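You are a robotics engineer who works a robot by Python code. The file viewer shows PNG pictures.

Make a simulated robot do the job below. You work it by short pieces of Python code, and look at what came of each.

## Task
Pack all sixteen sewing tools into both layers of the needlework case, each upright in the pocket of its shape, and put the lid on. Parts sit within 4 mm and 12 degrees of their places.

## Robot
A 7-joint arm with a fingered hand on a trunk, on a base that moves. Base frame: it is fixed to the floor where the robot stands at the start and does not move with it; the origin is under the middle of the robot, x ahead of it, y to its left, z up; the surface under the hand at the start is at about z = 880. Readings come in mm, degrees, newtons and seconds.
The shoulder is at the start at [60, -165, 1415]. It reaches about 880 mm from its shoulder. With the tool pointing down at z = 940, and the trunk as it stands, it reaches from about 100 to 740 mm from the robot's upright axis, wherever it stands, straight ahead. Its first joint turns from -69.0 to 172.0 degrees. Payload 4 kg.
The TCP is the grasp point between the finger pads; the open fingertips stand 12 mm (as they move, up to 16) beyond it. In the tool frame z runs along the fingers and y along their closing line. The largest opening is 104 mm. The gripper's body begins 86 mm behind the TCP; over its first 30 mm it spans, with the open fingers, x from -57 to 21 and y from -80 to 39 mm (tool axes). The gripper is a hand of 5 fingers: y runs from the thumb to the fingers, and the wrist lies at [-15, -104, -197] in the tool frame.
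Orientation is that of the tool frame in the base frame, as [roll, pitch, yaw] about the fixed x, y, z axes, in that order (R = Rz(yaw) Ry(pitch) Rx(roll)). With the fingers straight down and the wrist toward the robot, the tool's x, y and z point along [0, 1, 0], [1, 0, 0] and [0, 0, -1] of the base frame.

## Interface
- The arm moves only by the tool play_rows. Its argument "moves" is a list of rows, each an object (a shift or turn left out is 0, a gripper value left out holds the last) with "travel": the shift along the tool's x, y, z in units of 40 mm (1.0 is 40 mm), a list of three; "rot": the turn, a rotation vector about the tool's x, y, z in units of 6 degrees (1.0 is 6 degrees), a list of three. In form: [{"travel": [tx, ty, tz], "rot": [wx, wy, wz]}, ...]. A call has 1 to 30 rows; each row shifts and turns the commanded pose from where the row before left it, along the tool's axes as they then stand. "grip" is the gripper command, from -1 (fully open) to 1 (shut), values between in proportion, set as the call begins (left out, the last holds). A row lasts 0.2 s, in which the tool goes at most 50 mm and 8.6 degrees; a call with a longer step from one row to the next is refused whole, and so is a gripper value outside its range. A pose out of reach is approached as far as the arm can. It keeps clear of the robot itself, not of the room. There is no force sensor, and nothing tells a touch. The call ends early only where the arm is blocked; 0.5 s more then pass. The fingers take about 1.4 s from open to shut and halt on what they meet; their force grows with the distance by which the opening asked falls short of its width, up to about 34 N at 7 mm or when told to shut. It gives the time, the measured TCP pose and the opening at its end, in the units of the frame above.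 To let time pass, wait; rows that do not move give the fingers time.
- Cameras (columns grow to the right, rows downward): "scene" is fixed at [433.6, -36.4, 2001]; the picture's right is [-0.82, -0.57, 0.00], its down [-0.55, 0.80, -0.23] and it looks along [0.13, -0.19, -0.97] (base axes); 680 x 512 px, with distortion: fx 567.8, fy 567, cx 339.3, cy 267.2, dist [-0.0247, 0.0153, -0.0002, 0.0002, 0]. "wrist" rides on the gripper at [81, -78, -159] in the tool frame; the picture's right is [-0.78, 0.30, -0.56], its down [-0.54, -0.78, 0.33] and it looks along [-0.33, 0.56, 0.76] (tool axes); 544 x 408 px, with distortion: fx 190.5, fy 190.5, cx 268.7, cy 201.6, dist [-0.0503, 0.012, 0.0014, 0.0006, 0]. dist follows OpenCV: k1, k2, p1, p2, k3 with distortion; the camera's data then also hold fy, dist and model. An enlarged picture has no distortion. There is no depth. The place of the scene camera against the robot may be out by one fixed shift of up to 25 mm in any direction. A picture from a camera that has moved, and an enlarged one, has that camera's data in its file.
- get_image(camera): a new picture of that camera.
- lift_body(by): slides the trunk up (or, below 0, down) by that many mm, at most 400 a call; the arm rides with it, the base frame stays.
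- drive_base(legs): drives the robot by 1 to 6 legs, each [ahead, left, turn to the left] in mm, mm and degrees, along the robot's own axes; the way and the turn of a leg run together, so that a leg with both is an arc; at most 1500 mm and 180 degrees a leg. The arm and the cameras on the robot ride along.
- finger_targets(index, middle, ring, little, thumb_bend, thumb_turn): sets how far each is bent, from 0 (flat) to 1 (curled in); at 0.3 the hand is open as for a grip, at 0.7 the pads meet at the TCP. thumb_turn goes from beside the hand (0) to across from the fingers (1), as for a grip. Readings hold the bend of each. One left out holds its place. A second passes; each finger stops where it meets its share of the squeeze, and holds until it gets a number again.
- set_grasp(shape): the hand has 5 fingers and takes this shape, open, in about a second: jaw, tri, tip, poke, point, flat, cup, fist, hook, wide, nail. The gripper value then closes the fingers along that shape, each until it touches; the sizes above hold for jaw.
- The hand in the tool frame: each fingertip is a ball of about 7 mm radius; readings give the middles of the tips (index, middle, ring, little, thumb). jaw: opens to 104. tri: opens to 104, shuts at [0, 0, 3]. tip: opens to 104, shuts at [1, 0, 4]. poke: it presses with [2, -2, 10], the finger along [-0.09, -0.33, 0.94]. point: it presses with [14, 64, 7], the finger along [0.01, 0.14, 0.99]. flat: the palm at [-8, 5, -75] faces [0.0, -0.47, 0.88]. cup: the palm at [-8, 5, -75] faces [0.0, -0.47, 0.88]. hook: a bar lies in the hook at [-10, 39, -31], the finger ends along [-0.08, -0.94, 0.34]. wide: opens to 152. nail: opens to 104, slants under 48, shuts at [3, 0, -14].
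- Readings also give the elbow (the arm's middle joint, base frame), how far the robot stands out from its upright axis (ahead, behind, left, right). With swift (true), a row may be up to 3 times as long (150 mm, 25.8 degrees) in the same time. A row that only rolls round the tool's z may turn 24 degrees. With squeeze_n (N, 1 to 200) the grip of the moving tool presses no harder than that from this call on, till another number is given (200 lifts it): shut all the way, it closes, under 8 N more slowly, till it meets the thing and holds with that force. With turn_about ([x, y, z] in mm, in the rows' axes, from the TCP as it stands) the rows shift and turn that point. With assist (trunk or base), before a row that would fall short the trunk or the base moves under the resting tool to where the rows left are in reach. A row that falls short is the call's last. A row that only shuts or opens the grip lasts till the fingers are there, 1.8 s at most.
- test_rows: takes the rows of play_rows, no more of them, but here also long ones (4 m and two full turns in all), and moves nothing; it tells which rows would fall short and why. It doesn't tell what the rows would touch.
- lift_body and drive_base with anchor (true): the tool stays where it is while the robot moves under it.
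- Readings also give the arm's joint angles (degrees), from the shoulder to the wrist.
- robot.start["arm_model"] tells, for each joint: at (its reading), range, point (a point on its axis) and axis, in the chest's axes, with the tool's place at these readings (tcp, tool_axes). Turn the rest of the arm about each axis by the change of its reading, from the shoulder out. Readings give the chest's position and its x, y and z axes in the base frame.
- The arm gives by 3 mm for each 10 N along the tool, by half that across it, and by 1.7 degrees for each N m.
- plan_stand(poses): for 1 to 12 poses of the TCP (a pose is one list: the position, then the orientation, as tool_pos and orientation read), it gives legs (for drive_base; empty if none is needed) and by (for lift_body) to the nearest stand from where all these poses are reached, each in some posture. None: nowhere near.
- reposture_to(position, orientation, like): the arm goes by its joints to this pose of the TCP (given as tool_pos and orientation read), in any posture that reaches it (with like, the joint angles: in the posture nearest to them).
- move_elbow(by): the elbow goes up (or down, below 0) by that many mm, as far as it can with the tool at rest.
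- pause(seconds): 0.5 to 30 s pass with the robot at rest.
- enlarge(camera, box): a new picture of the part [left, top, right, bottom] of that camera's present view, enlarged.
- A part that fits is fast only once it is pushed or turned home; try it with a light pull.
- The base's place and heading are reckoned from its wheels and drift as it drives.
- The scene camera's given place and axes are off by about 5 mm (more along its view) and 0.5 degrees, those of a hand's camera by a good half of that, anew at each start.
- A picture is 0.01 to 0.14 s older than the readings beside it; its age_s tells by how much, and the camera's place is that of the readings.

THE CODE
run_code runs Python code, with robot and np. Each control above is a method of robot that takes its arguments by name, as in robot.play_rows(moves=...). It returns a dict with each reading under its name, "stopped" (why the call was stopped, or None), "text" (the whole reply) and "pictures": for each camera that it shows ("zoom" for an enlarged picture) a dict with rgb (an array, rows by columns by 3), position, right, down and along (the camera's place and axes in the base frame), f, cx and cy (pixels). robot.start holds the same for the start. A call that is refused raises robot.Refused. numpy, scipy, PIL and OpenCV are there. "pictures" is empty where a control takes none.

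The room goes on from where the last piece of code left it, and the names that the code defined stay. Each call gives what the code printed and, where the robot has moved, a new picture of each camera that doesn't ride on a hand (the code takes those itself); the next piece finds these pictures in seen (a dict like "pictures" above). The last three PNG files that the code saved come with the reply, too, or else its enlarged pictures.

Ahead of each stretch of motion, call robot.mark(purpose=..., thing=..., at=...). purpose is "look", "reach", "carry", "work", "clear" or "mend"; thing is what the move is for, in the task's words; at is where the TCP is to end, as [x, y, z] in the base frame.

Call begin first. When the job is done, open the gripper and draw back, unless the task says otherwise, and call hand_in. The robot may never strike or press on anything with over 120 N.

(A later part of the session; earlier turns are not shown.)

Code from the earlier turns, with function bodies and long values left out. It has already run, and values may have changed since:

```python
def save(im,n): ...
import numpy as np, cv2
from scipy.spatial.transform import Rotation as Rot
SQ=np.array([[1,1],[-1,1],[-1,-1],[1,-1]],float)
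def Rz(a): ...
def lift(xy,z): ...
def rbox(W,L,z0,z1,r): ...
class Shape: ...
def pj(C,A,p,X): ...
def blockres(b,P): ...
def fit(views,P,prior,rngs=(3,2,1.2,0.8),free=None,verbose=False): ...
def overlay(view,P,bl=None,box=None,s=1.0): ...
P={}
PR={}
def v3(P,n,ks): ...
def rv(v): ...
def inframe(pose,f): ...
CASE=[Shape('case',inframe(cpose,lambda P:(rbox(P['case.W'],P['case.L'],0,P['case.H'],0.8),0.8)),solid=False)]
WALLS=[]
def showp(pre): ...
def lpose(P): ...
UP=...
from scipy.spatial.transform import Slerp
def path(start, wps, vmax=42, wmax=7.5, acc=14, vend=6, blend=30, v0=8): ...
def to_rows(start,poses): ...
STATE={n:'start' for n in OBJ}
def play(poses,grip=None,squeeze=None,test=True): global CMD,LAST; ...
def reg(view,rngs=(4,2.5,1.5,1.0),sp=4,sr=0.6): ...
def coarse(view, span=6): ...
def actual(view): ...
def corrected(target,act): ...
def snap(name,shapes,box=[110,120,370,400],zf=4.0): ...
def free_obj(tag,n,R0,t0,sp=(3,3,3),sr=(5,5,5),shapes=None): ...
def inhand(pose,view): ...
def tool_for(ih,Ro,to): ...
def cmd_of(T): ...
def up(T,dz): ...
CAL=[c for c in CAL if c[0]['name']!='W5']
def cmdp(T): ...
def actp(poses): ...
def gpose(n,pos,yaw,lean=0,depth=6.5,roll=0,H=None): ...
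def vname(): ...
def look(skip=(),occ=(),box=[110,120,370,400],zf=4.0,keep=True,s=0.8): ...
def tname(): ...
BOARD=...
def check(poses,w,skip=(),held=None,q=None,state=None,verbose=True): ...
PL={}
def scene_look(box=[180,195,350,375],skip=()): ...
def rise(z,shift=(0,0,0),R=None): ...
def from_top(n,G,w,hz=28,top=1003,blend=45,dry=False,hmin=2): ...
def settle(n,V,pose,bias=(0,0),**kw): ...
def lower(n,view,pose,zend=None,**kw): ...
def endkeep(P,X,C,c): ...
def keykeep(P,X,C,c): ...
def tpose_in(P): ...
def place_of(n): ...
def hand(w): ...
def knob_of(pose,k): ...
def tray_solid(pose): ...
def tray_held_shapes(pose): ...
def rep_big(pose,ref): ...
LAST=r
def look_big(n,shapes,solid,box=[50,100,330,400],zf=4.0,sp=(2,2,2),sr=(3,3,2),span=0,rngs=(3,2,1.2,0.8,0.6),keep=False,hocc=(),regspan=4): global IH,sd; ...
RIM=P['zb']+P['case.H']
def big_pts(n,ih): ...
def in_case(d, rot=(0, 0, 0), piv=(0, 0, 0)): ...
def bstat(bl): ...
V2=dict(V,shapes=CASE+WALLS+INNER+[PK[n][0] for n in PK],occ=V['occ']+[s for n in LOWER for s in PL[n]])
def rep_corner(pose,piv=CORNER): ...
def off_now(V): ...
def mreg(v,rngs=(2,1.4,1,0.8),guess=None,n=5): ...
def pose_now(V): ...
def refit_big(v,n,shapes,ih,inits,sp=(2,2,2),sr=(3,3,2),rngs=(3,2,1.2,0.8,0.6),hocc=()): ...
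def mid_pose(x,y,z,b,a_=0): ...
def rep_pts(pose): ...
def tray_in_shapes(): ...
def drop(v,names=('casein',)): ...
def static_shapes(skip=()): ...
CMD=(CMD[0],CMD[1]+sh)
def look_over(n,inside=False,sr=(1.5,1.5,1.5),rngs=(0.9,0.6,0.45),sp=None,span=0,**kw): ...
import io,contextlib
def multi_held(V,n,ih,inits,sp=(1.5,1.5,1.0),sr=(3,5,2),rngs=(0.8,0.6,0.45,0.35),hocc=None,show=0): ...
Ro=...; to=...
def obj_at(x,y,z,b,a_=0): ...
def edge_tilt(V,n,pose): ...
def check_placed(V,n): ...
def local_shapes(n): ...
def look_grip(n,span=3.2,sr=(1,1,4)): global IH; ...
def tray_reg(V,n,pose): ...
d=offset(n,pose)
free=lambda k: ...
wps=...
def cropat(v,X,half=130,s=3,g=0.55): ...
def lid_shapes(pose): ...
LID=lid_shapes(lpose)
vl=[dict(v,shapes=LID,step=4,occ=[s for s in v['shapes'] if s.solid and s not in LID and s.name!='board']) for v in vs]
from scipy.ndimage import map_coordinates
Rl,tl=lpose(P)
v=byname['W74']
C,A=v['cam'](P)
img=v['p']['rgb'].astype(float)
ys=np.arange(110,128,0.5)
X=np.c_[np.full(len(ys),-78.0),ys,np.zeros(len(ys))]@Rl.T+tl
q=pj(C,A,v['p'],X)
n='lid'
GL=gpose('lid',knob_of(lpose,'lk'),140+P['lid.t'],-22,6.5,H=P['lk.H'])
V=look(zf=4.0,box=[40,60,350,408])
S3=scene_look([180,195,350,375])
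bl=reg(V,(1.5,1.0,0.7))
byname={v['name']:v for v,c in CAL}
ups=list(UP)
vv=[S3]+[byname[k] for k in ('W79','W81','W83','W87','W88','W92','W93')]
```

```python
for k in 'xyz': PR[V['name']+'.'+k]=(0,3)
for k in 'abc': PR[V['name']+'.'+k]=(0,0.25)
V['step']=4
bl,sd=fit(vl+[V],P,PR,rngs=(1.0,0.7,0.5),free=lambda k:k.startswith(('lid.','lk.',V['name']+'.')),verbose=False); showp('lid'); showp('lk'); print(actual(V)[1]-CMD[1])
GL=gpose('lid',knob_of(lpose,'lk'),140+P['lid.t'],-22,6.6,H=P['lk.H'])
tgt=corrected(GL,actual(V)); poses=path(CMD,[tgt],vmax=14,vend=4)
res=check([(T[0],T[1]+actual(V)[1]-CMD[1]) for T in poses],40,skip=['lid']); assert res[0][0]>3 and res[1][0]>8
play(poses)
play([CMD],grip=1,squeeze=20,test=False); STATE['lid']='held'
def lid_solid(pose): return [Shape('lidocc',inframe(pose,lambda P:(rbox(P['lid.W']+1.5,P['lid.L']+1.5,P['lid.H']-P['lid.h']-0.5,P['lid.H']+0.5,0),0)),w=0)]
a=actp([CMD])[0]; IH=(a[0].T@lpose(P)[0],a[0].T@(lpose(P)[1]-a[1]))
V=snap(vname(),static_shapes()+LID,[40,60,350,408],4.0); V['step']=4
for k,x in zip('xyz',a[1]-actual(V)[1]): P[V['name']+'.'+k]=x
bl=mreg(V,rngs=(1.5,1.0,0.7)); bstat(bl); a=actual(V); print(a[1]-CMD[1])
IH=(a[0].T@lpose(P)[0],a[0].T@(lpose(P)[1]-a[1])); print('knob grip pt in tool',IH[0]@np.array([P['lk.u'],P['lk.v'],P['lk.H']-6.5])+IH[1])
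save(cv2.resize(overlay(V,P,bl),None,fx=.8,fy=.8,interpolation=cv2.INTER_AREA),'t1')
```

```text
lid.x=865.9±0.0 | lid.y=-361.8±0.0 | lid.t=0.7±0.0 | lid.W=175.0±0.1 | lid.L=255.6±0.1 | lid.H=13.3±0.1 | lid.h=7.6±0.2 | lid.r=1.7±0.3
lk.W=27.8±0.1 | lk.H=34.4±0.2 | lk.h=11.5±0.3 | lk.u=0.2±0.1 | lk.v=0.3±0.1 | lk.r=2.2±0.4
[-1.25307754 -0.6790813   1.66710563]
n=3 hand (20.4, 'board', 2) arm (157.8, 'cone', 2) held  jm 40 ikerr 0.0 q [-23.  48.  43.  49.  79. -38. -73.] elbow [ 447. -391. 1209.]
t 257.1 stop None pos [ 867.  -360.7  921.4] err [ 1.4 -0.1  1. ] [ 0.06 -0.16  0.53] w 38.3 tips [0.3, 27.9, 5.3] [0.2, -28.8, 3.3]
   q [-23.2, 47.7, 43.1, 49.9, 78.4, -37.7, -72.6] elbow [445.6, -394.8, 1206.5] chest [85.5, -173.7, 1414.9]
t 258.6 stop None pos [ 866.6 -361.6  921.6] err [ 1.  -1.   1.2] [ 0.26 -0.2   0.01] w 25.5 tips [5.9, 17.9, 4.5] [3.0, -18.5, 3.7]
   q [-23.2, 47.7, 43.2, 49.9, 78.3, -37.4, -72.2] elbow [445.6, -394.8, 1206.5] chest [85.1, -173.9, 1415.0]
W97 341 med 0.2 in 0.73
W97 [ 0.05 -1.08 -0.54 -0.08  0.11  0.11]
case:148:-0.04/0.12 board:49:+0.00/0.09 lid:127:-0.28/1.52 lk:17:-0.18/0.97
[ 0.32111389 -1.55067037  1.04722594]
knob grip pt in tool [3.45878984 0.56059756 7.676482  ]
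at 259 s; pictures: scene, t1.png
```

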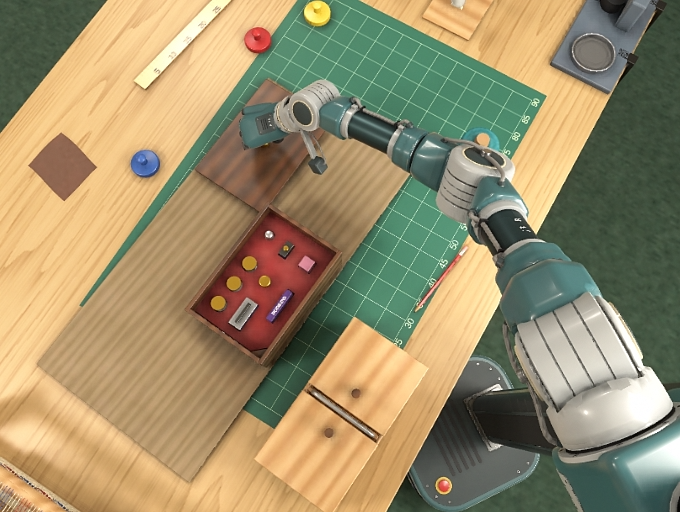

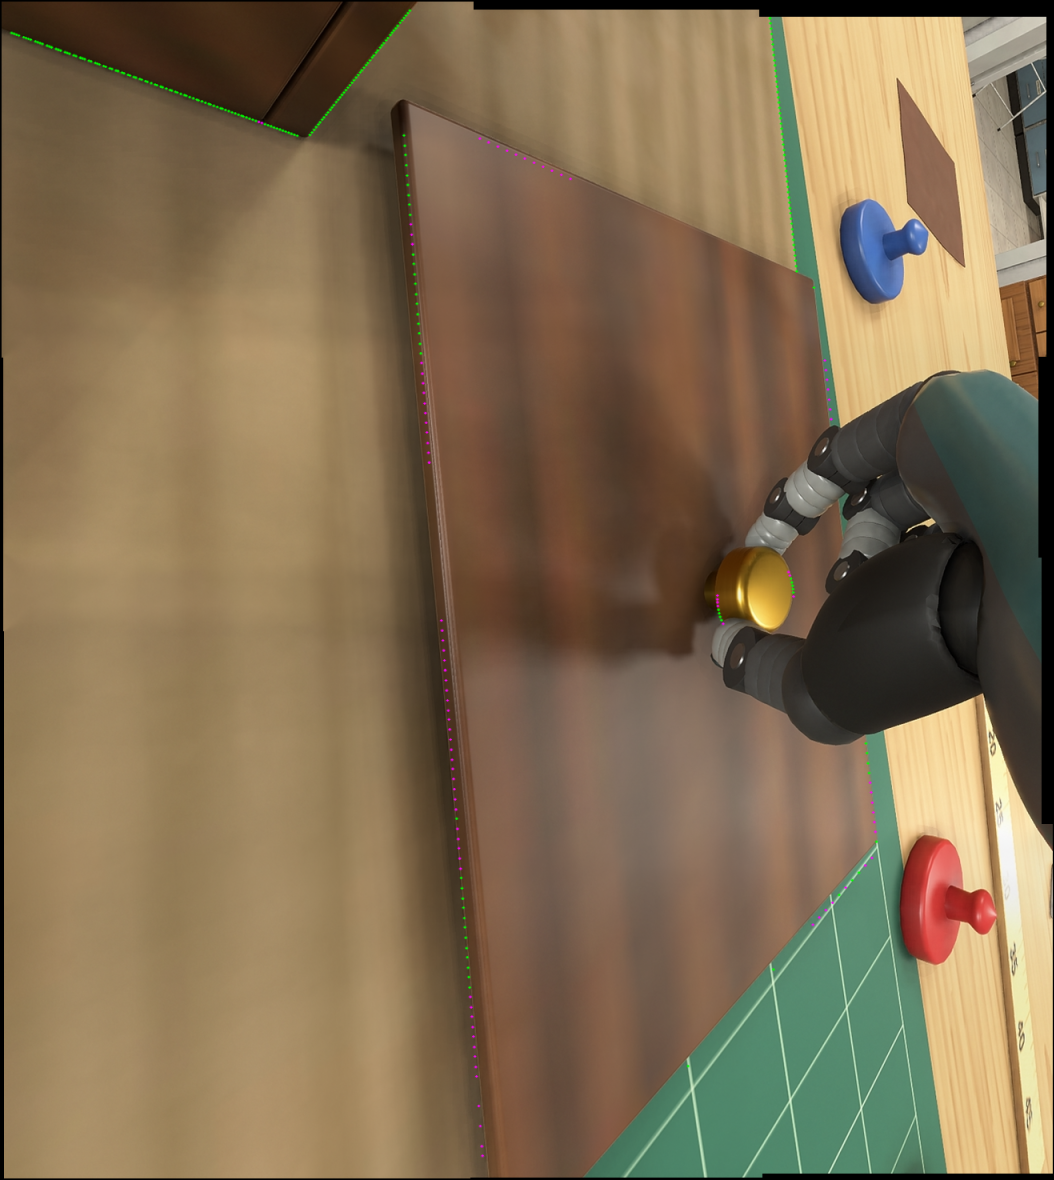

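```python
print(LAST['fingertips'],LAST['bend'])
def fit_flat(v,n,shapes,R0,t0,inits,sp=(3,3,0.3),sr=(0.3,0.3,3),rngs=(2,1.3,0.9,0.6),hocc=()):
    Ra,ta=actual(v); best=None
    for x in inits:
        tag=tname(); pose,shp=free_obj(tag,n,rv(x[3:])@R0,t0+np.array(x[:3]),sp,sr,shapes)
        Vo=dict(v,shapes=shp,step=4,occ=list(hocc),mask=v['mask'])
        with contextlib.redirect_stdout(io.StringIO()): bl,sd_=fit([Vo],P,PR,rngs=rngs,free=lambda k:k.startswith(tag+'.'))
        r=np.concatenate([np.abs(blockres(b,P)) for b in bl]); s=(r<0.6).sum()
        if best is None or s>best[0]: best=(s,pose,Vo,bl,len(r),np.median(r))
    print('inliers',best[0],'of',best[4],'med',round(best[5],2)); save(cv2.resize(overlay(best[2],P,best[3]),None,fx=.8,fy=.8,interpolation=cv2.INTER_AREA),'t1'); return best[1]
Vs=dict(V,shapes=static_shapes(),occ=lid_solid(lpose)); bl=reg(Vs,(1,0.7)); print(actual(V)[1]-CMD[1])
pose=fit_flat(V,'lid',lid_shapes,*lpose(P),[(x,y,0,0,0,c) for x in (0,-1.5) for y in (0,1) for c in (0,1,2,3)]); rep_big(pose,lpose)
IH=inhand(pose,V); print('knob grip pt in tool',IH[0]@np.array([P['lk.u'],P['lk.v'],P['lk.H']-6.5])+IH[1])
z=robot.enlarge(camera='wrist',box=[235,195,325,275])['pictures']['zoom']; save(cv2.resize(z['rgb'],None,fx=1.8,fy=1.8,interpolation=cv2.INTER_CUBIC),'t2')
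z=robot.enlarge(camera='scene',box=[215,85,328,170])['pictures']['zoom']; save(cv2.resize(z['rgb'],None,fx=1.5,fy=1.5,interpolation=cv2.INTER_CUBIC),'t3')
```

```text
[[5.9, 17.9, 4.5], [-8.6, -5.0, -51.8], [-25.2, -6.3, -60.3], [-35.2, -8.4, -66.3], [3.0, -18.5, 3.7]] [0.62, 0.96, 0.98, 0.99, 0.62, 1.0]
W97 197 med 0.06 in 0.98
W97 [-0.16 -0.69 -1.1  -0.09  0.02 -0.  ]
[ 0.22760121 -1.48201411  0.72055937]
inliers 188 of 254 med 0.36
rel to ref [-0.77  2.5  -0.45] rotvec [ 0.08 -0.13  0.9 ]
knob grip pt in tool [5.46715372 1.90633574 7.00207701]
at 259 s; pictures: t1.png, t2.png, t3.png
```

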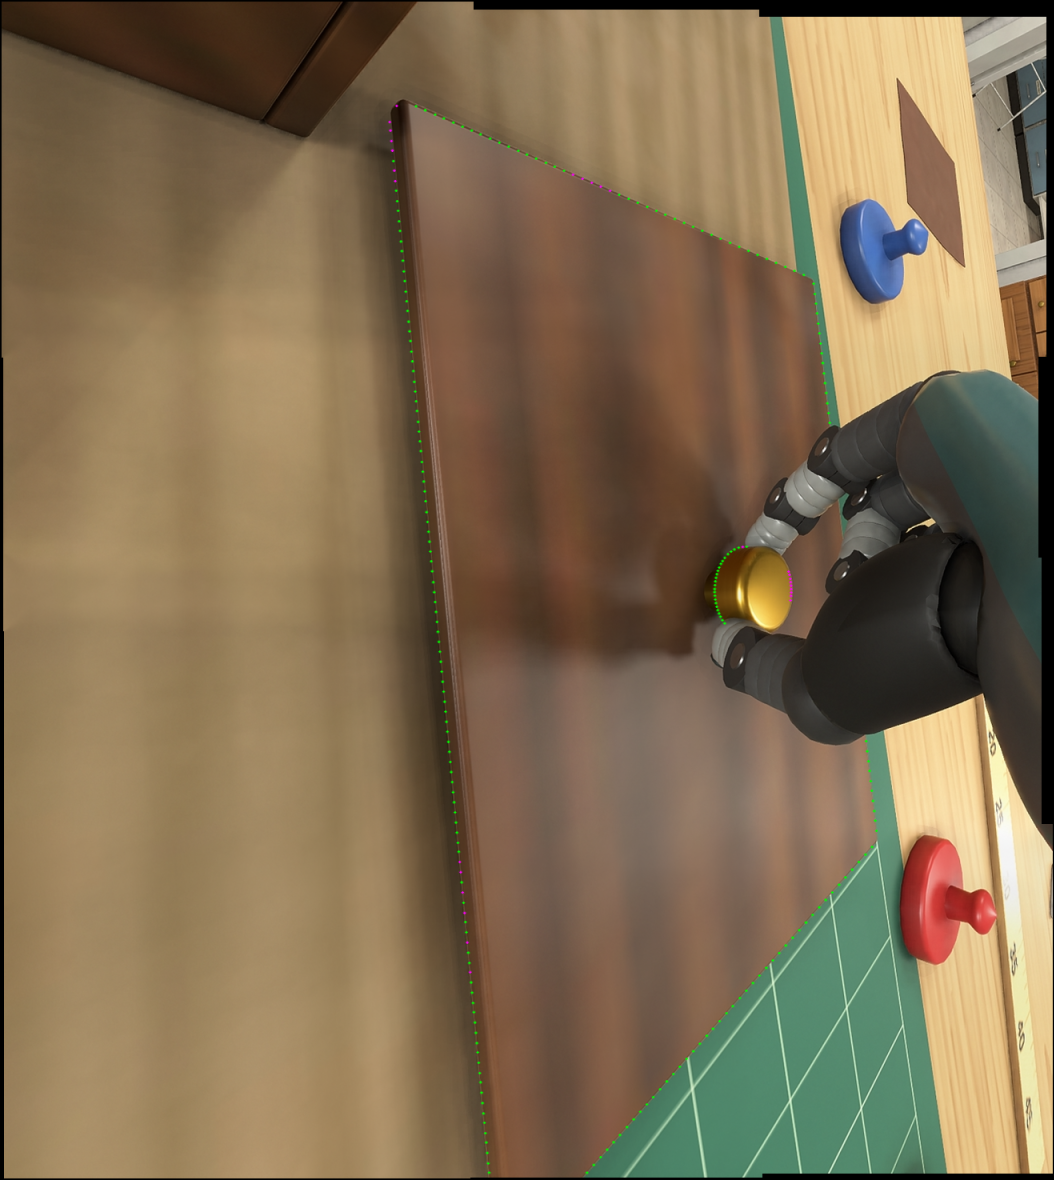

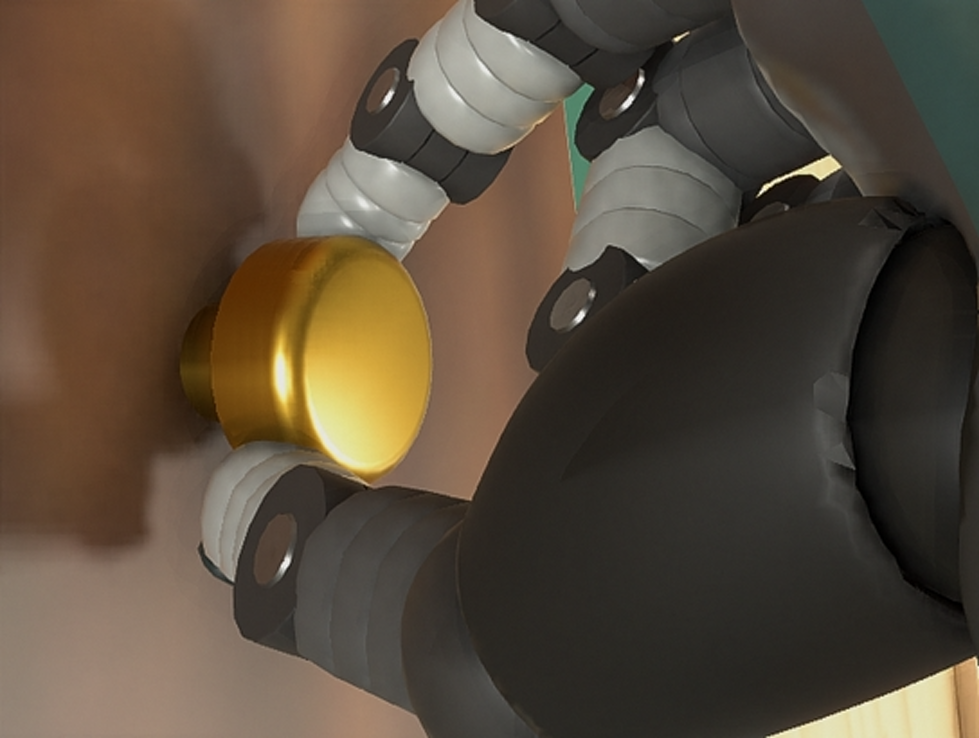

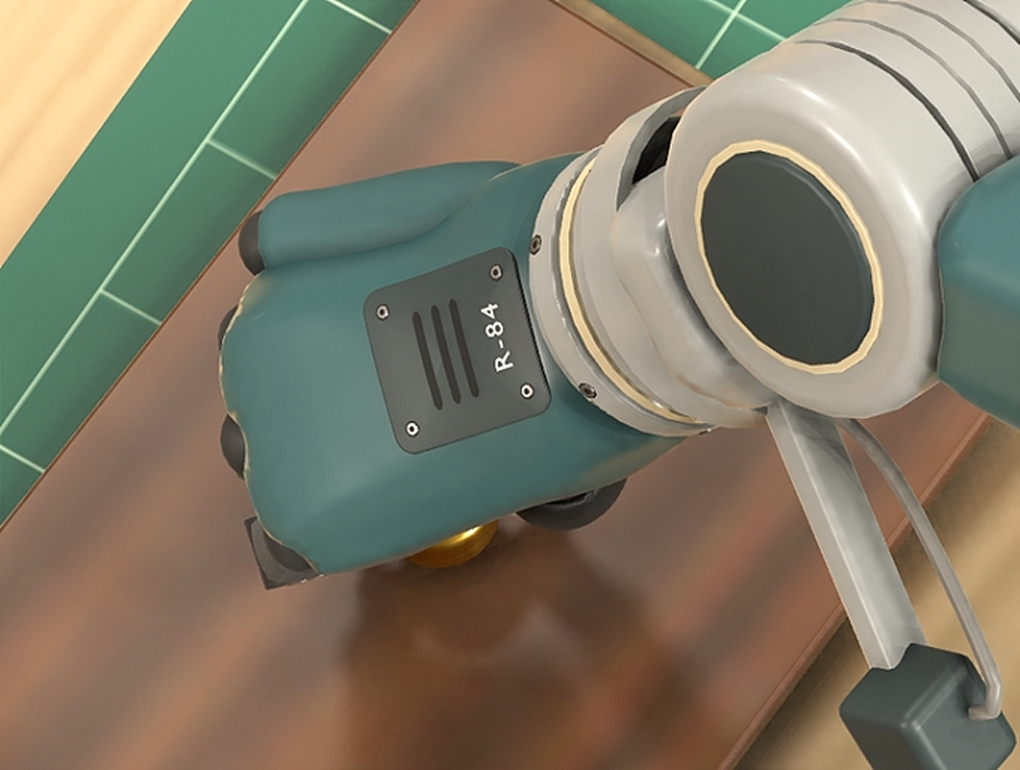

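```python
robot.mark(purpose='carry',thing='lid',at=[668,-119,997])
play([up(CMD,2.5),up(CMD,7),up(CMD,12)],squeeze=16)
V=snap(vname(),static_shapes(),[40,60,350,408],4.0); V['step']=4; a=actp([CMD])[0]
for k,x in zip('xyz',(a[1]-actual(V)[1])*0.5): P[V['name']+'.'+k]=x
V['occ']=lid_solid(lambda P:(a[0]@IH[0],a[0]@IH[1]+a[1])); bl=mreg(V,rngs=(1.5,1.0,0.7)); a=actual(V); print(a[1]-CMD[1])
pose=fit_flat(V,'lid',lid_shapes,a[0]@IH[0],a[0]@IH[1]+a[1],[(x,y,0,aa,0,c) for x,y in ((0,0),(-1,1)) for aa in (0,-1.5,1.5) for c in (0,1.5,-1.5)],sp=(3,3,1.5),sr=(3,3,3),rngs=(3,2,1.3,0.9,0.6)); rep_big(pose,lpose)
IH=inhand(pose,V); print('knob grip pt in tool',IH[0]@np.array([P['lk.u'],P['lk.v'],P['lk.H']-6.5])+IH[1])
z=robot.enlarge(camera='wrist',box=[235,195,325,275])['pictures']['zoom']; save(cv2.resize(z['rgb'],None,fx=1.8,fy=1.8,interpolation=cv2.INTER_CUBIC),'t2')
```

```text
t 260.4 stop None pos [ 865.4 -359.4  934.1] err [-0.2  1.2  1.7] [ 0.18 -0.    0.13] w 22.6 tips [-0.6, 18.0, 4.2] [2.4, -17.6, 2.6]
   q [-25.9, 47.9, 44.2, 53.6, 76.9, -38.2, -68.5] elbow [442.6, -402.7, 1214.4] chest [86.5, -174.9, 1413.9]
W98 206 med 0.05 in 0.99
W98 [ 0.03 -0.73 -0.78 -0.03  0.13 -0.08]
[-1.15193961  0.67141571  0.69339577]
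inliers 55 of 111 med 0.61
rel to ref [ 0.07  6.67 11.41] rotvec [-0.74 -0.2  -6.45]
knob grip pt in tool [5.32925841 5.1764652  7.19084569]
at 260 s; pictures: scene, t1.png, t2.png
```

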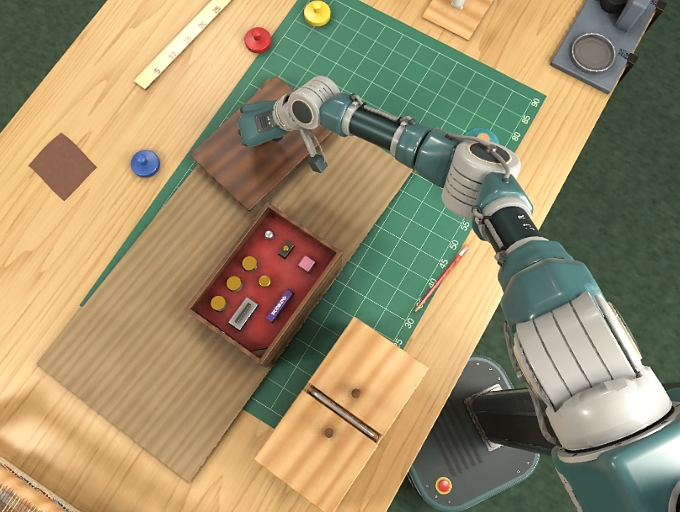

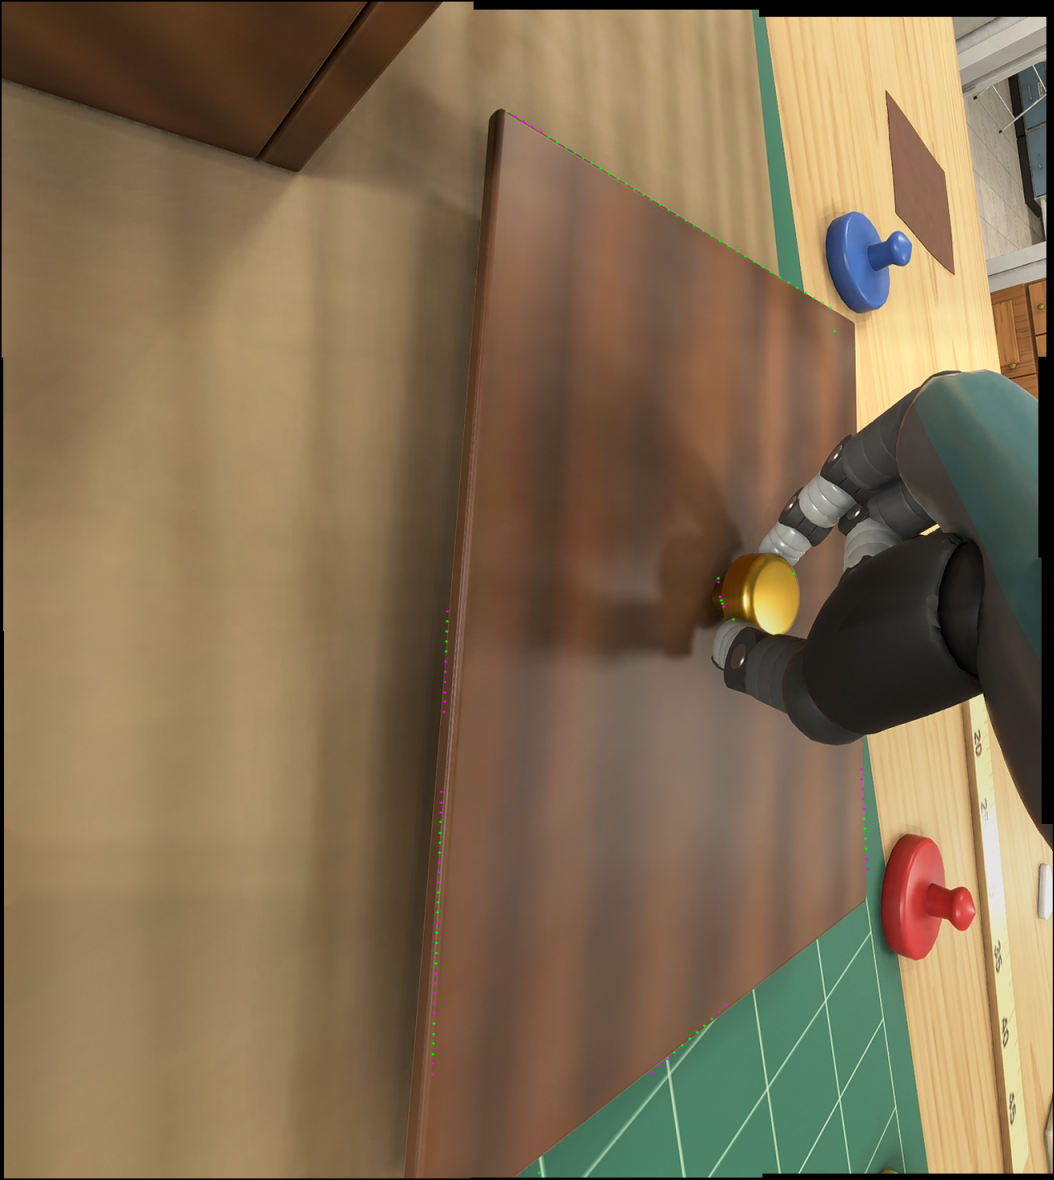

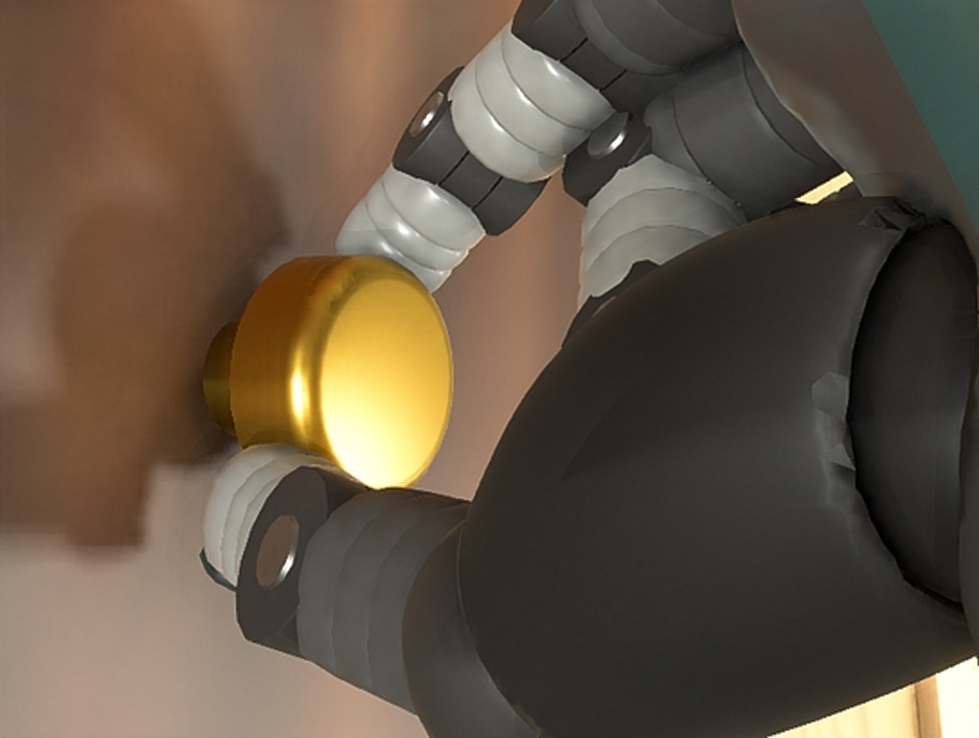

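```python
print(LAST['t'],LAST['fingertips'])
R0_,t0_=lpose(P); a=actual(V); kn=a[0]@np.array([2.8,1.5,8.0])+a[1]
t0_=np.array([kn[0],kn[1],P['zb']+11.8])
pose=fit_flat(V,'lid',lid_shapes,R0_,t0_,[(0,0,0,aa,bb,c) for aa,bb in ((0,0),(-1.5,-1.5),(1.5,-1.5),(1.5,1.5),(-1.5,1.5)) for c in (-7,-8.5,-10,-11.5)],sp=(3,3,1.5),sr=(3,3,3),rngs=(4,3,2,1.3,0.9,0.6)); rep_big(pose,lpose)
IH=inhand(pose,V); print('knob grip pt in tool',IH[0]@np.array([P['lk.u'],P['lk.v'],P['lk.H']-6.5])+IH[1])
```

```text
260.4 [[-0.6, 18.0, 4.2], [-8.8, -1.8, -59.1], [-24.8, -3.8, -64.6], [-36.1, -4.7, -70.9], [2.4, -17.6, 2.6]]
inliers 182 of 242 med 0.25
rel to ref [ 1.53  2.77 12.25] rotvec [ 0.9  -2.59 -8.45]
knob grip pt in tool [2.08756677 1.80035351 7.58959045]
at 260 s; pictures: t1.png
```

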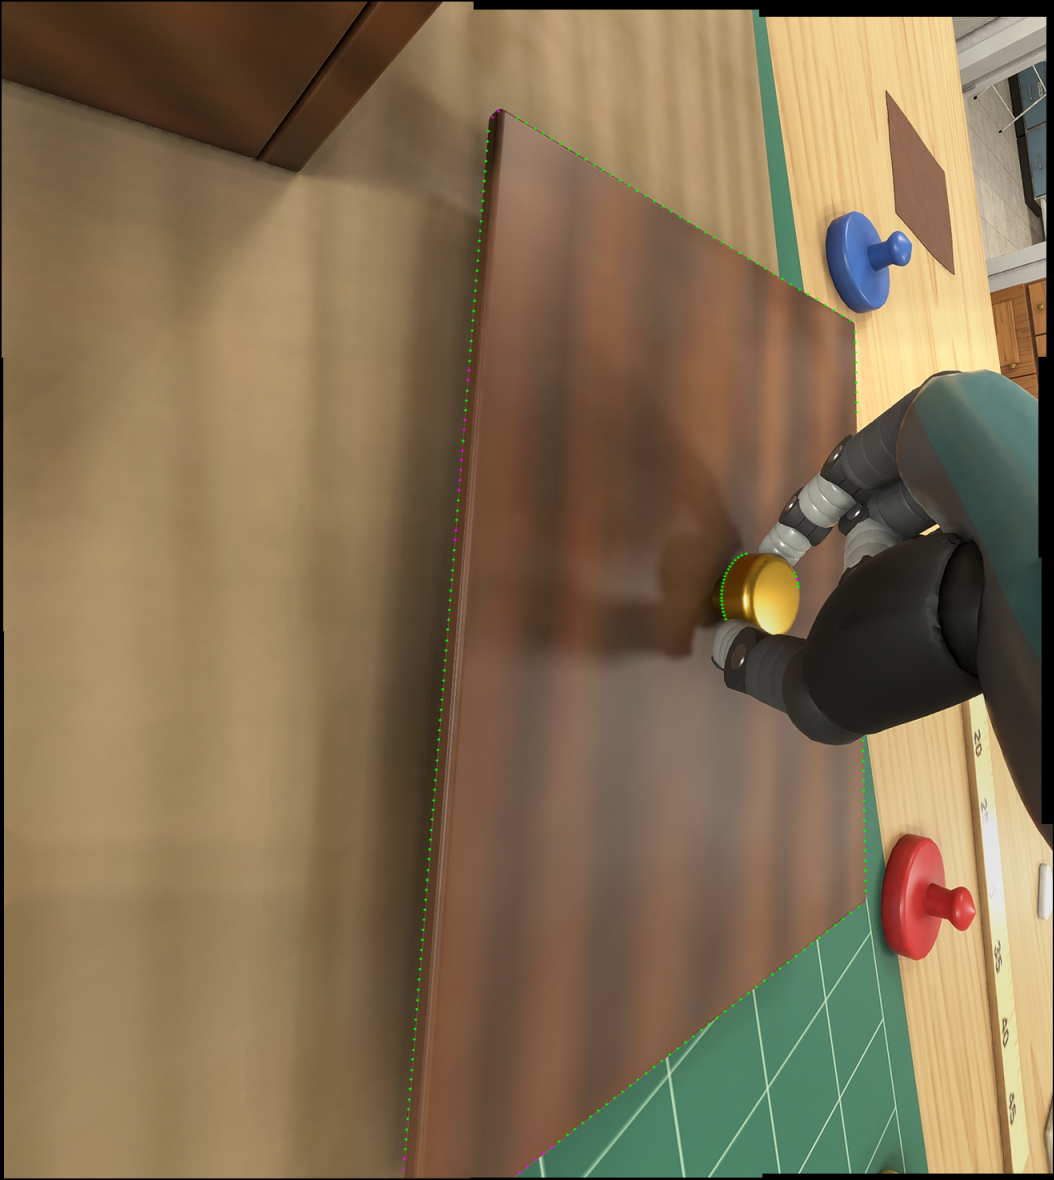

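```python
z2=robot.enlarge(camera='wrist',box=[60,80,330,400])['pictures']['zoom']['rgb'].astype(float)
robot_t=robot.get_image(camera='wrist'); print(robot_t['t'],robot_t['fingertips'][0],robot_t['fingertips'][4])
V2=snap(vname(),static_shapes(),[40,60,350,408],4.0)
d=np.abs(cv2.GaussianBlur(V2['p']['rgb'].astype(np.float32),(0,0),2)-cv2.GaussianBlur(V['p']['rgb'].astype(np.float32),(0,0),2)).max(2) if V2['p']['rgb'].shape==V['p']['rgb'].shape else None
print('picture change',None if d is None else (np.percentile(d,[50,99,99.9])))
a=actual(V); Ro,to=pose(P); ztop=RIM+16
Rl=Rz(P['case.t'])
Rm=Slerp([0,1],Rot.from_matrix([Ro,Rl]))(0.7).as_matrix()
w1=tool_for(IH,Rm,np.r_[to[:2]+[2,0],ztop]); w2=tool_for(IH,*in_case((0,0,16))); w3=tool_for(IH,*in_case((0,0,5)))
wps=[(w1[0]@a[0].T@CMD[0],CMD[1]+w1[1]-a[1]),cmdp(w2),cmdp(w3)]
poses=path(CMD,wps,vmax=28,vend=3,blend=22,wmax=2.5)
res=check(actp(poses),28,held=big_pts('lid',IH)); print(np.round([np.linalg.norm(q[1]-p_[1]) for p_,q in zip([CMD]+poses[:-1],poses)]))
print(robot.test_rows(moves=to_rows(CMD,poses))['text'][:60])
```

```text
Traceback (most recent call last):
  File "code161", line 2, in <module>
    robot_t=robot.get_image(camera='wrist'); print(robot_t['t'],robot_t['fingertips'][0],robot_t['fingertips'][4])
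                                                   ~~~~~~~^^^^^
KeyError: 't'
at 260 s; pictures: 1802_zoom.png
```

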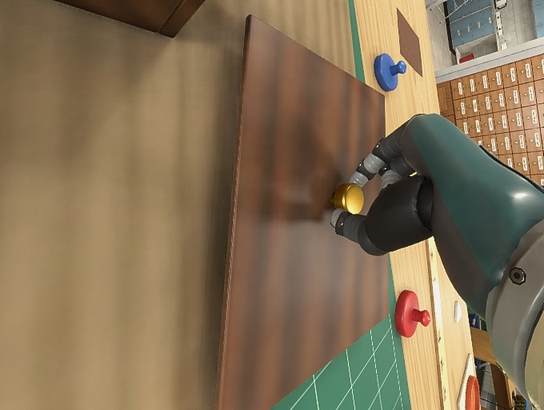

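```python
V2=snap(vname(),static_shapes(),[40,60,350,408],4.0)
if V2['p']['rgb'].shape==V['p']['rgb'].shape:
    d=np.abs(cv2.GaussianBlur(V2['p']['rgb'].astype(np.float32),(0,0),2)-cv2.GaussianBlur(V['p']['rgb'].astype(np.float32),(0,0),2)).max(2); print('picture change',np.percentile(d,[50,99,99.9]))
a=actual(V); Ro,to=pose(P); ztop=RIM+16
Rl=Rz(P['case.t'])
Rm=Slerp([0,1],Rot.from_matrix([Ro,Rl]))(0.7).as_matrix()
w1=tool_for(IH,Rm,np.r_[to[:2]+[2,0],ztop]); w2=tool_for(IH,*in_case((0,0,16))); w3=tool_for(IH,*in_case((0,0,5)))
wps=[(w1[0]@a[0].T@CMD[0],CMD[1]+w1[1]-a[1]),cmdp(w2),cmdp(w3)]
poses=path(CMD,wps,vmax=28,vend=3,blend=22,wmax=2.5)
res=check(actp(poses),28,held=big_pts('lid',IH)); print(np.round([np.linalg.norm(q[1]-p_[1]) for p_,q in zip([CMD]+poses[:-1],poses)]))
print(np.array([q[1] for q in poses]).round())
print(robot.test_rows(moves=to_rows(CMD,poses))['text'][:60])
```

```text
picture change [ 5.32977295 24.2092363  25.24833859]
n=17 hand (32.9, 'trayknob', 16) arm (150.1, 'cone', 16) held (5.0, 'wall', 16) jm 23 ikerr 0.0 q [-35.  37.  32. 116.  31. -58.  -9.] elbow [ 374. -426. 1187.]
[12. 21. 22. 22. 25. 27. 27. 27. 27. 27. 27. 27. 27. 27. 23. 15.  7.]
[[ 866. -361.  944.]
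 [ 867. -361.  965.]
 [ 868. -361.  986.]
 [ 867. -359. 1008.]
 [ 853. -341. 1018.]
 [ 835. -320. 1018.]
 [ 818. -299. 1018.]
 [ 801. -277. 1018.]
 [ 783. -256. 1018.]
 [ 766. -235. 1018.]
 [ 748. -214. 1018.]
 [ 731. -193. 1018.]
 [ 713. -171. 1018.]
 [ 696. -150. 1018.]
 [ 681. -132. 1018.]
 [ 672. -121. 1013.]
 [ 671. -120. 1007.]]
every row is in reach
fingertips at the last pose, as now be
at 260 s; pictures: scene, 1814_zoom.png, 1815_zoom.png, 1816_zoom.png
```

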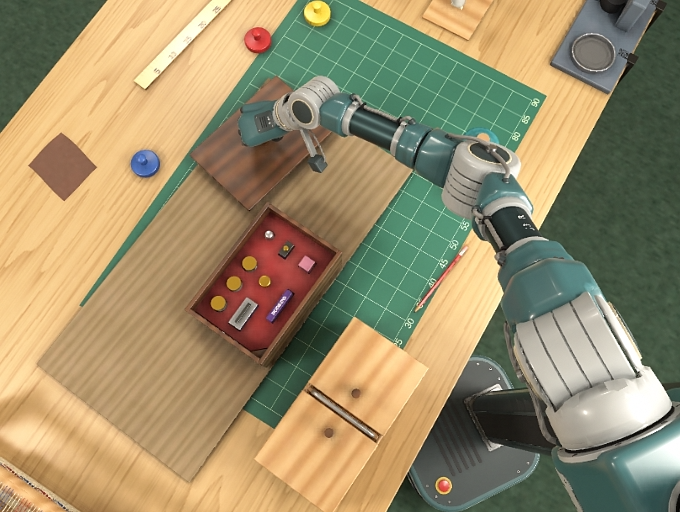

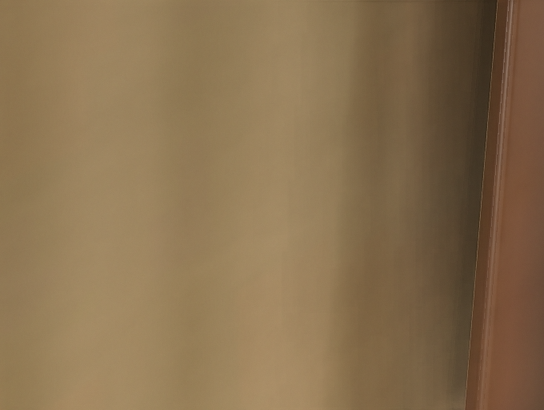

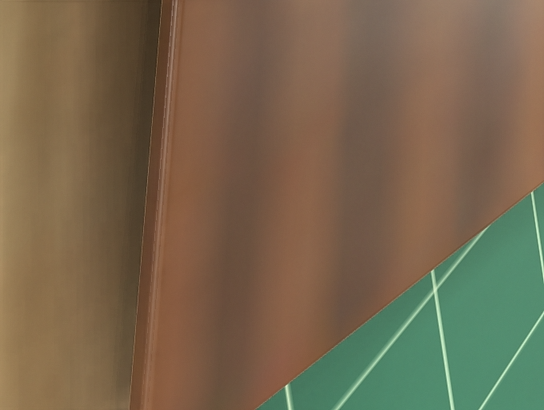

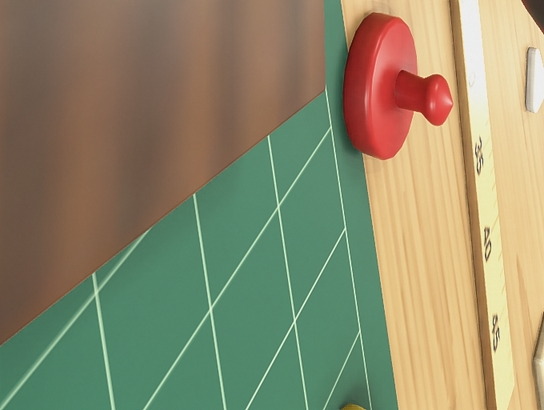

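```python
w2=tool_for(IH,*in_case((0,0,18))); w3=tool_for(IH,*in_case((0,0,8)))
w1=tool_for(IH,Rm,np.r_[to[:2]+[2,0],RIM+19])
wps=[(w1[0]@a[0].T@CMD[0],CMD[1]+w1[1]-a[1]),cmdp(w2),cmdp(w3)]
poses=path(CMD,wps,vmax=28,vend=3,blend=22,wmax=2.5)
res=check(actp(poses),28,held=big_pts('lid',IH)); assert res[2][0]>5 and res[1][0]>8
robot.mark(purpose='carry',thing='lid',at=(w3[1]-[0,0,14]).round().tolist())
play(poses)
def look_lid(inits=None,box=[40,60,350,408],guess=None):
    global IH
    v=snap(vname(),CASE[:1]+WALLS+BOARD,box,4.0); v['step']=4; a=actp([CMD])[0]
    for k,x in zip('xyz',(a[1]-actual(v)[1])*0.6): P[v['name']+'.'+k]=x
    a=actual(v)
    pose=fit_flat(v,'lid',lid_shapes,a[0]@IH[0],a[0]@IH[1]+a[1],inits or [(0,0,0,0,0,0)]+[(0,0,0,aa,bb,c) for aa,bb in ((0,0),(-1.2,1.2),(1.2,-1.2)) for c in (-1.2,1.2)],sp=(1.5,1.5,1.0),sr=(3,3,3),rngs=(3,2,1.3,0.9,0.6))
    IH=inhand(pose,v); v['occ']=lid_solid(pose); print('knob in tool',(IH[0]@np.array([P['lk.u'],P['lk.v'],P['lk.H']-6.5])+IH[1]).round(2))
    coarse(v,3); bl=mreg(v,rngs=(1.5,1.0,0.7),guess=guess); bstat(bl); save(cv2.resize(overlay(v,P,bl),None,fx=.8,fy=.8,interpolation=cv2.INTER_AREA),'t2')
    pose=pose_now(v); o=off_now(v); print('off',o[1].round(2),np.degrees(Rot.from_matrix(o[0]).as_rotvec()).round(2)); rep_corner(pose,(0,0,0))
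    Ro,to=pose(P); Rc,tc=in_case((0,0,0)); print('plug corners',(Rc.T@(Ro@lift(SQ*[78.2,118.2],0).T+(to-tc)[:,None])).T.round(1).tolist())
    return v,pose
V,pose=look_lid()
```

```text
n=17 hand (35.8, 'trayknob', 16) arm (150.3, 'cone', 16) held (8.0, 'wall', 16) jm 22 ikerr 0.0 q [-35.  38.  32. 117.  31. -59.  -8.] elbow [ 375. -427. 1188.]
t 265.0 stop None pos [ 671.5 -118.  1011.7] err [0.7 1.7 1.8] [0.31 0.11 0.2 ] w 22.0 tips [1.3, 17.0, 4.3] [2.8, -18.2, 3.2]
   q [-34.4, 37.3, 31.9, 116.6, 31.4, -59.1, -8.7] elbow [373.3, -424.3, 1186.6] chest [85.9, -173.3, 1414.8]
inliers 230 of 244 med 0.09
knob in tool [2.54 1.51 8.03]
W100 312 med 0.18 in 0.96
W100 [-0.22  0.72  0.1  -0.05  0.02  0.08]
case:105:-0.18/0.21 board:207:+0.12/0.17
off [-1.12  1.43  0.34] [0.07 0.12 0.35]
corner [-0.17  0.83  7.39] centre [-0.17  0.83  7.39] rot [ 0.28  0.98 -0.01]
plug corners [[78.0, 119.0, 6.6], [-78.3, 119.0, 9.3], [-78.4, -117.4, 8.1], [78.0, -117.4, 5.5]]
at 265 s; pictures: scene, t1.png, t2.png
```

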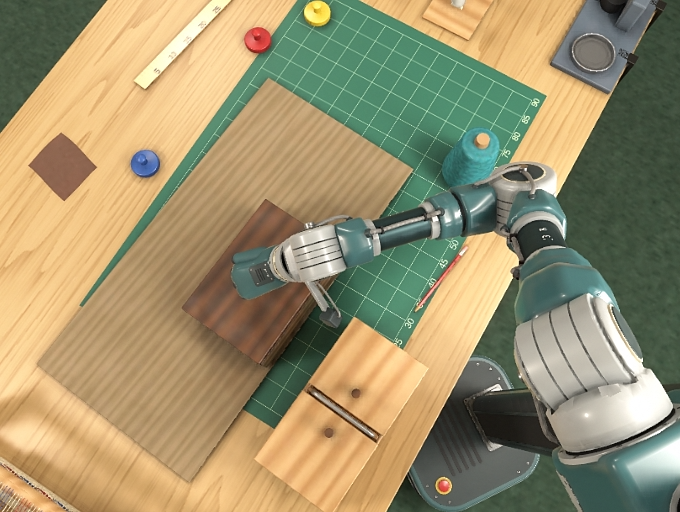

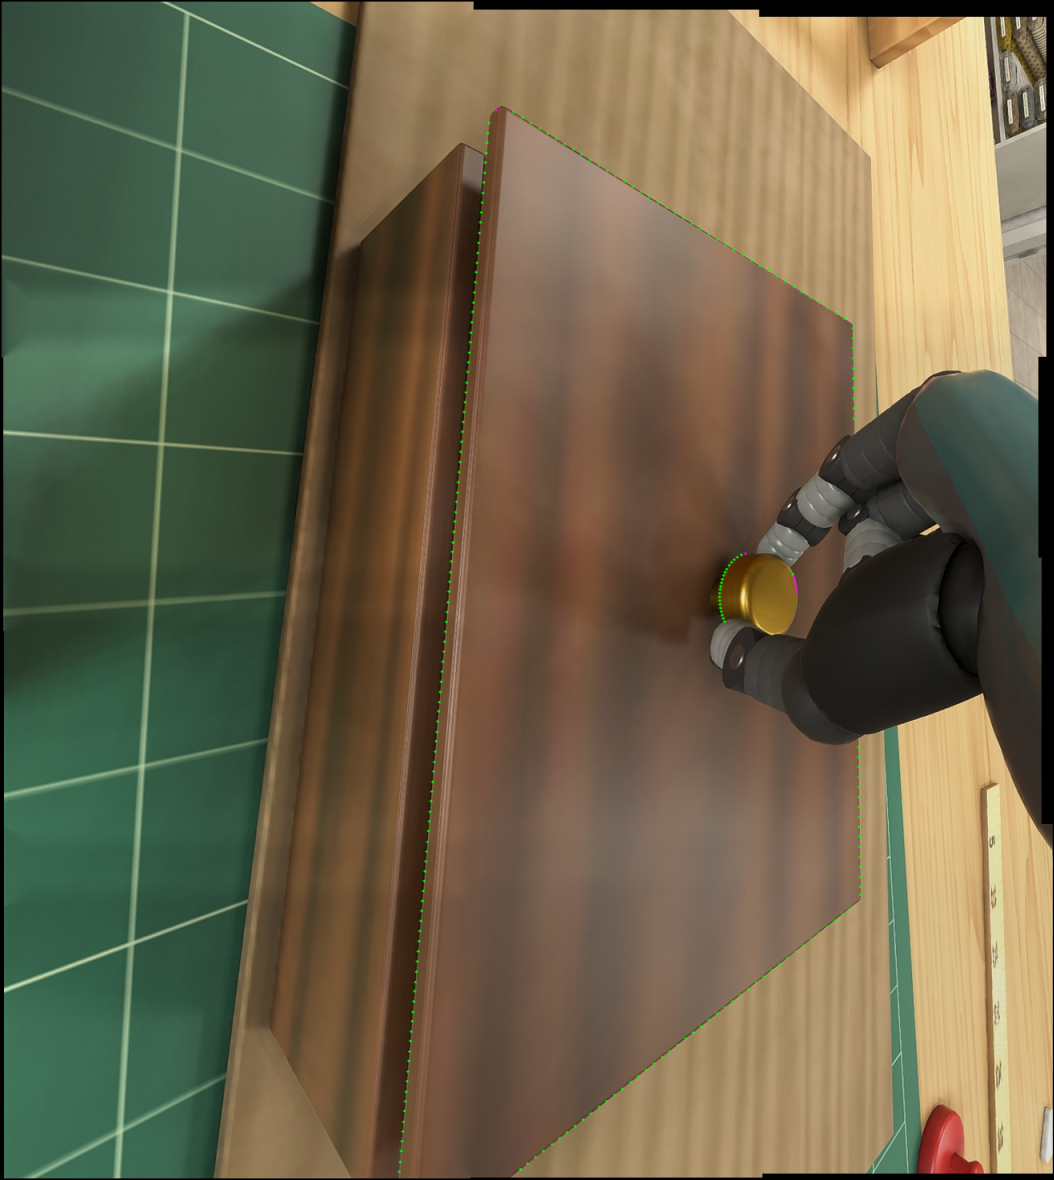

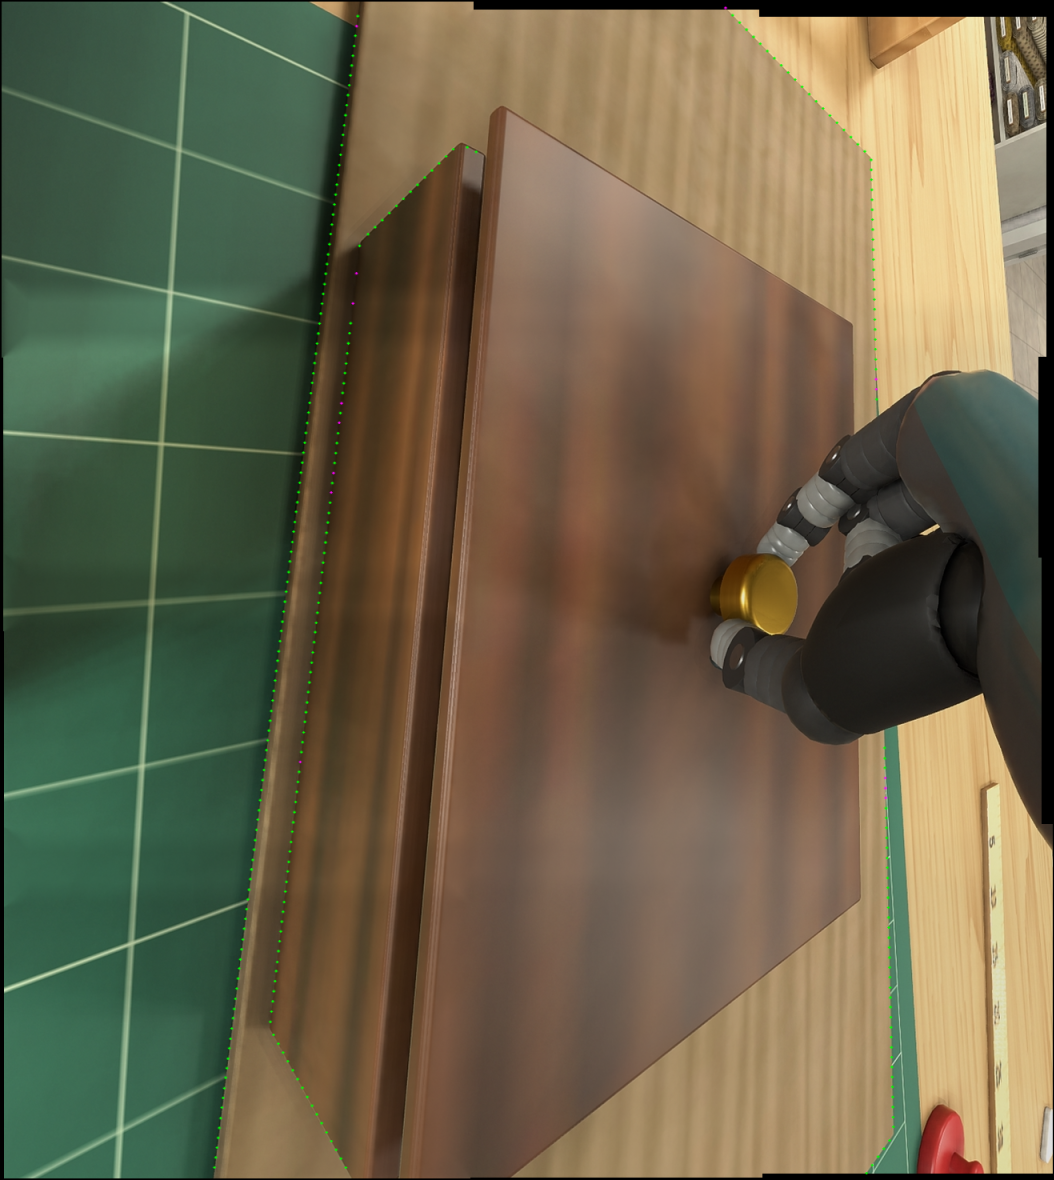

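```python
Sv=scene_look([170,190,350,375]); Ro,to=pose(P)
tag=tname(); p2,shp=free_obj(tag,'lid',Ro,to,(2,2,0.2),(0.1,0.1,1),lid_shapes)
Vo=dict(Sv,shapes=shp[:1],step=4,occ=[]); bl,sd=fit([Vo],P,PR,rngs=(1.5,1,0.7),free=lambda k:k.startswith(tag+'.'),verbose=True); rep_corner(p2,(0,0,0))
save(overlay(Vo,P,bl),'t3')
dsc=v3(P,tag,'xyz'); assert np.abs(dsc[:2]).max()<1.0,dsc
o=off_now(V); OFF=(o[0],np.array([-1.2,0.95,0.4]))
seq=[((0,0.2,5.6),(0.15,0.5,0)),((0,0,3.4),(0,0.1,0)),((0,0,1.6),(0,0,0)),((0,0,-0.2),(0,0,0)),((0,0,-2.2),(0,0,0)),((0,0,-4.0),(0,0,0)),((0,0,-5.3),(0,0,0))]
poses=[cmd_of(tool_for(IH,*in_case(d,r_))) for d,r_ in seq]
play(poses)
V,pose=look_lid()
```

```text
S100 196 med 0.63 in 0.63
corner [0.25 0.7  7.54] centre [0.25 0.7  7.54] rot [0.34 0.83 0.19]
t 266.6 stop None pos [ 670.7 -117.5 1002.9] err [0.3 2.4 5.7] [ 0.52 -0.14  0.21] w 22.2 tips [-0.1, 17.0, 2.9] [1.8, -18.3, 3.2]
   q [-34.1, 36.2, 30.7, 115.9, 29.1, -57.3, -8.8] elbow [368.5, -424.1, 1188.2] chest [83.4, -174.0, 1415.5]
inliers 235 of 240 med 0.1
knob in tool [1.34 1.46 7.45]
W101 303 med 0.15 in 0.96
W101 [-0.21  0.4   1.11 -0.19  0.08 -0.06]
case:98:-0.13/0.14 board:205:+0.12/0.16
off [-1.19  1.72  5.57] [ 0.28 -0.14  0.33]
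corner [0.87 0.31 0.85] centre [0.87 0.31 0.85] rot [ 0.01 -0.07  2.27]
plug corners [[74.3, 121.5, 1.0], [-82.0, 115.3, 0.8], [-72.6, -120.9, 0.7], [83.7, -114.7, 0.9]]
at 267 s; pictures: scene, t3.png, t1.png, t2.png
```

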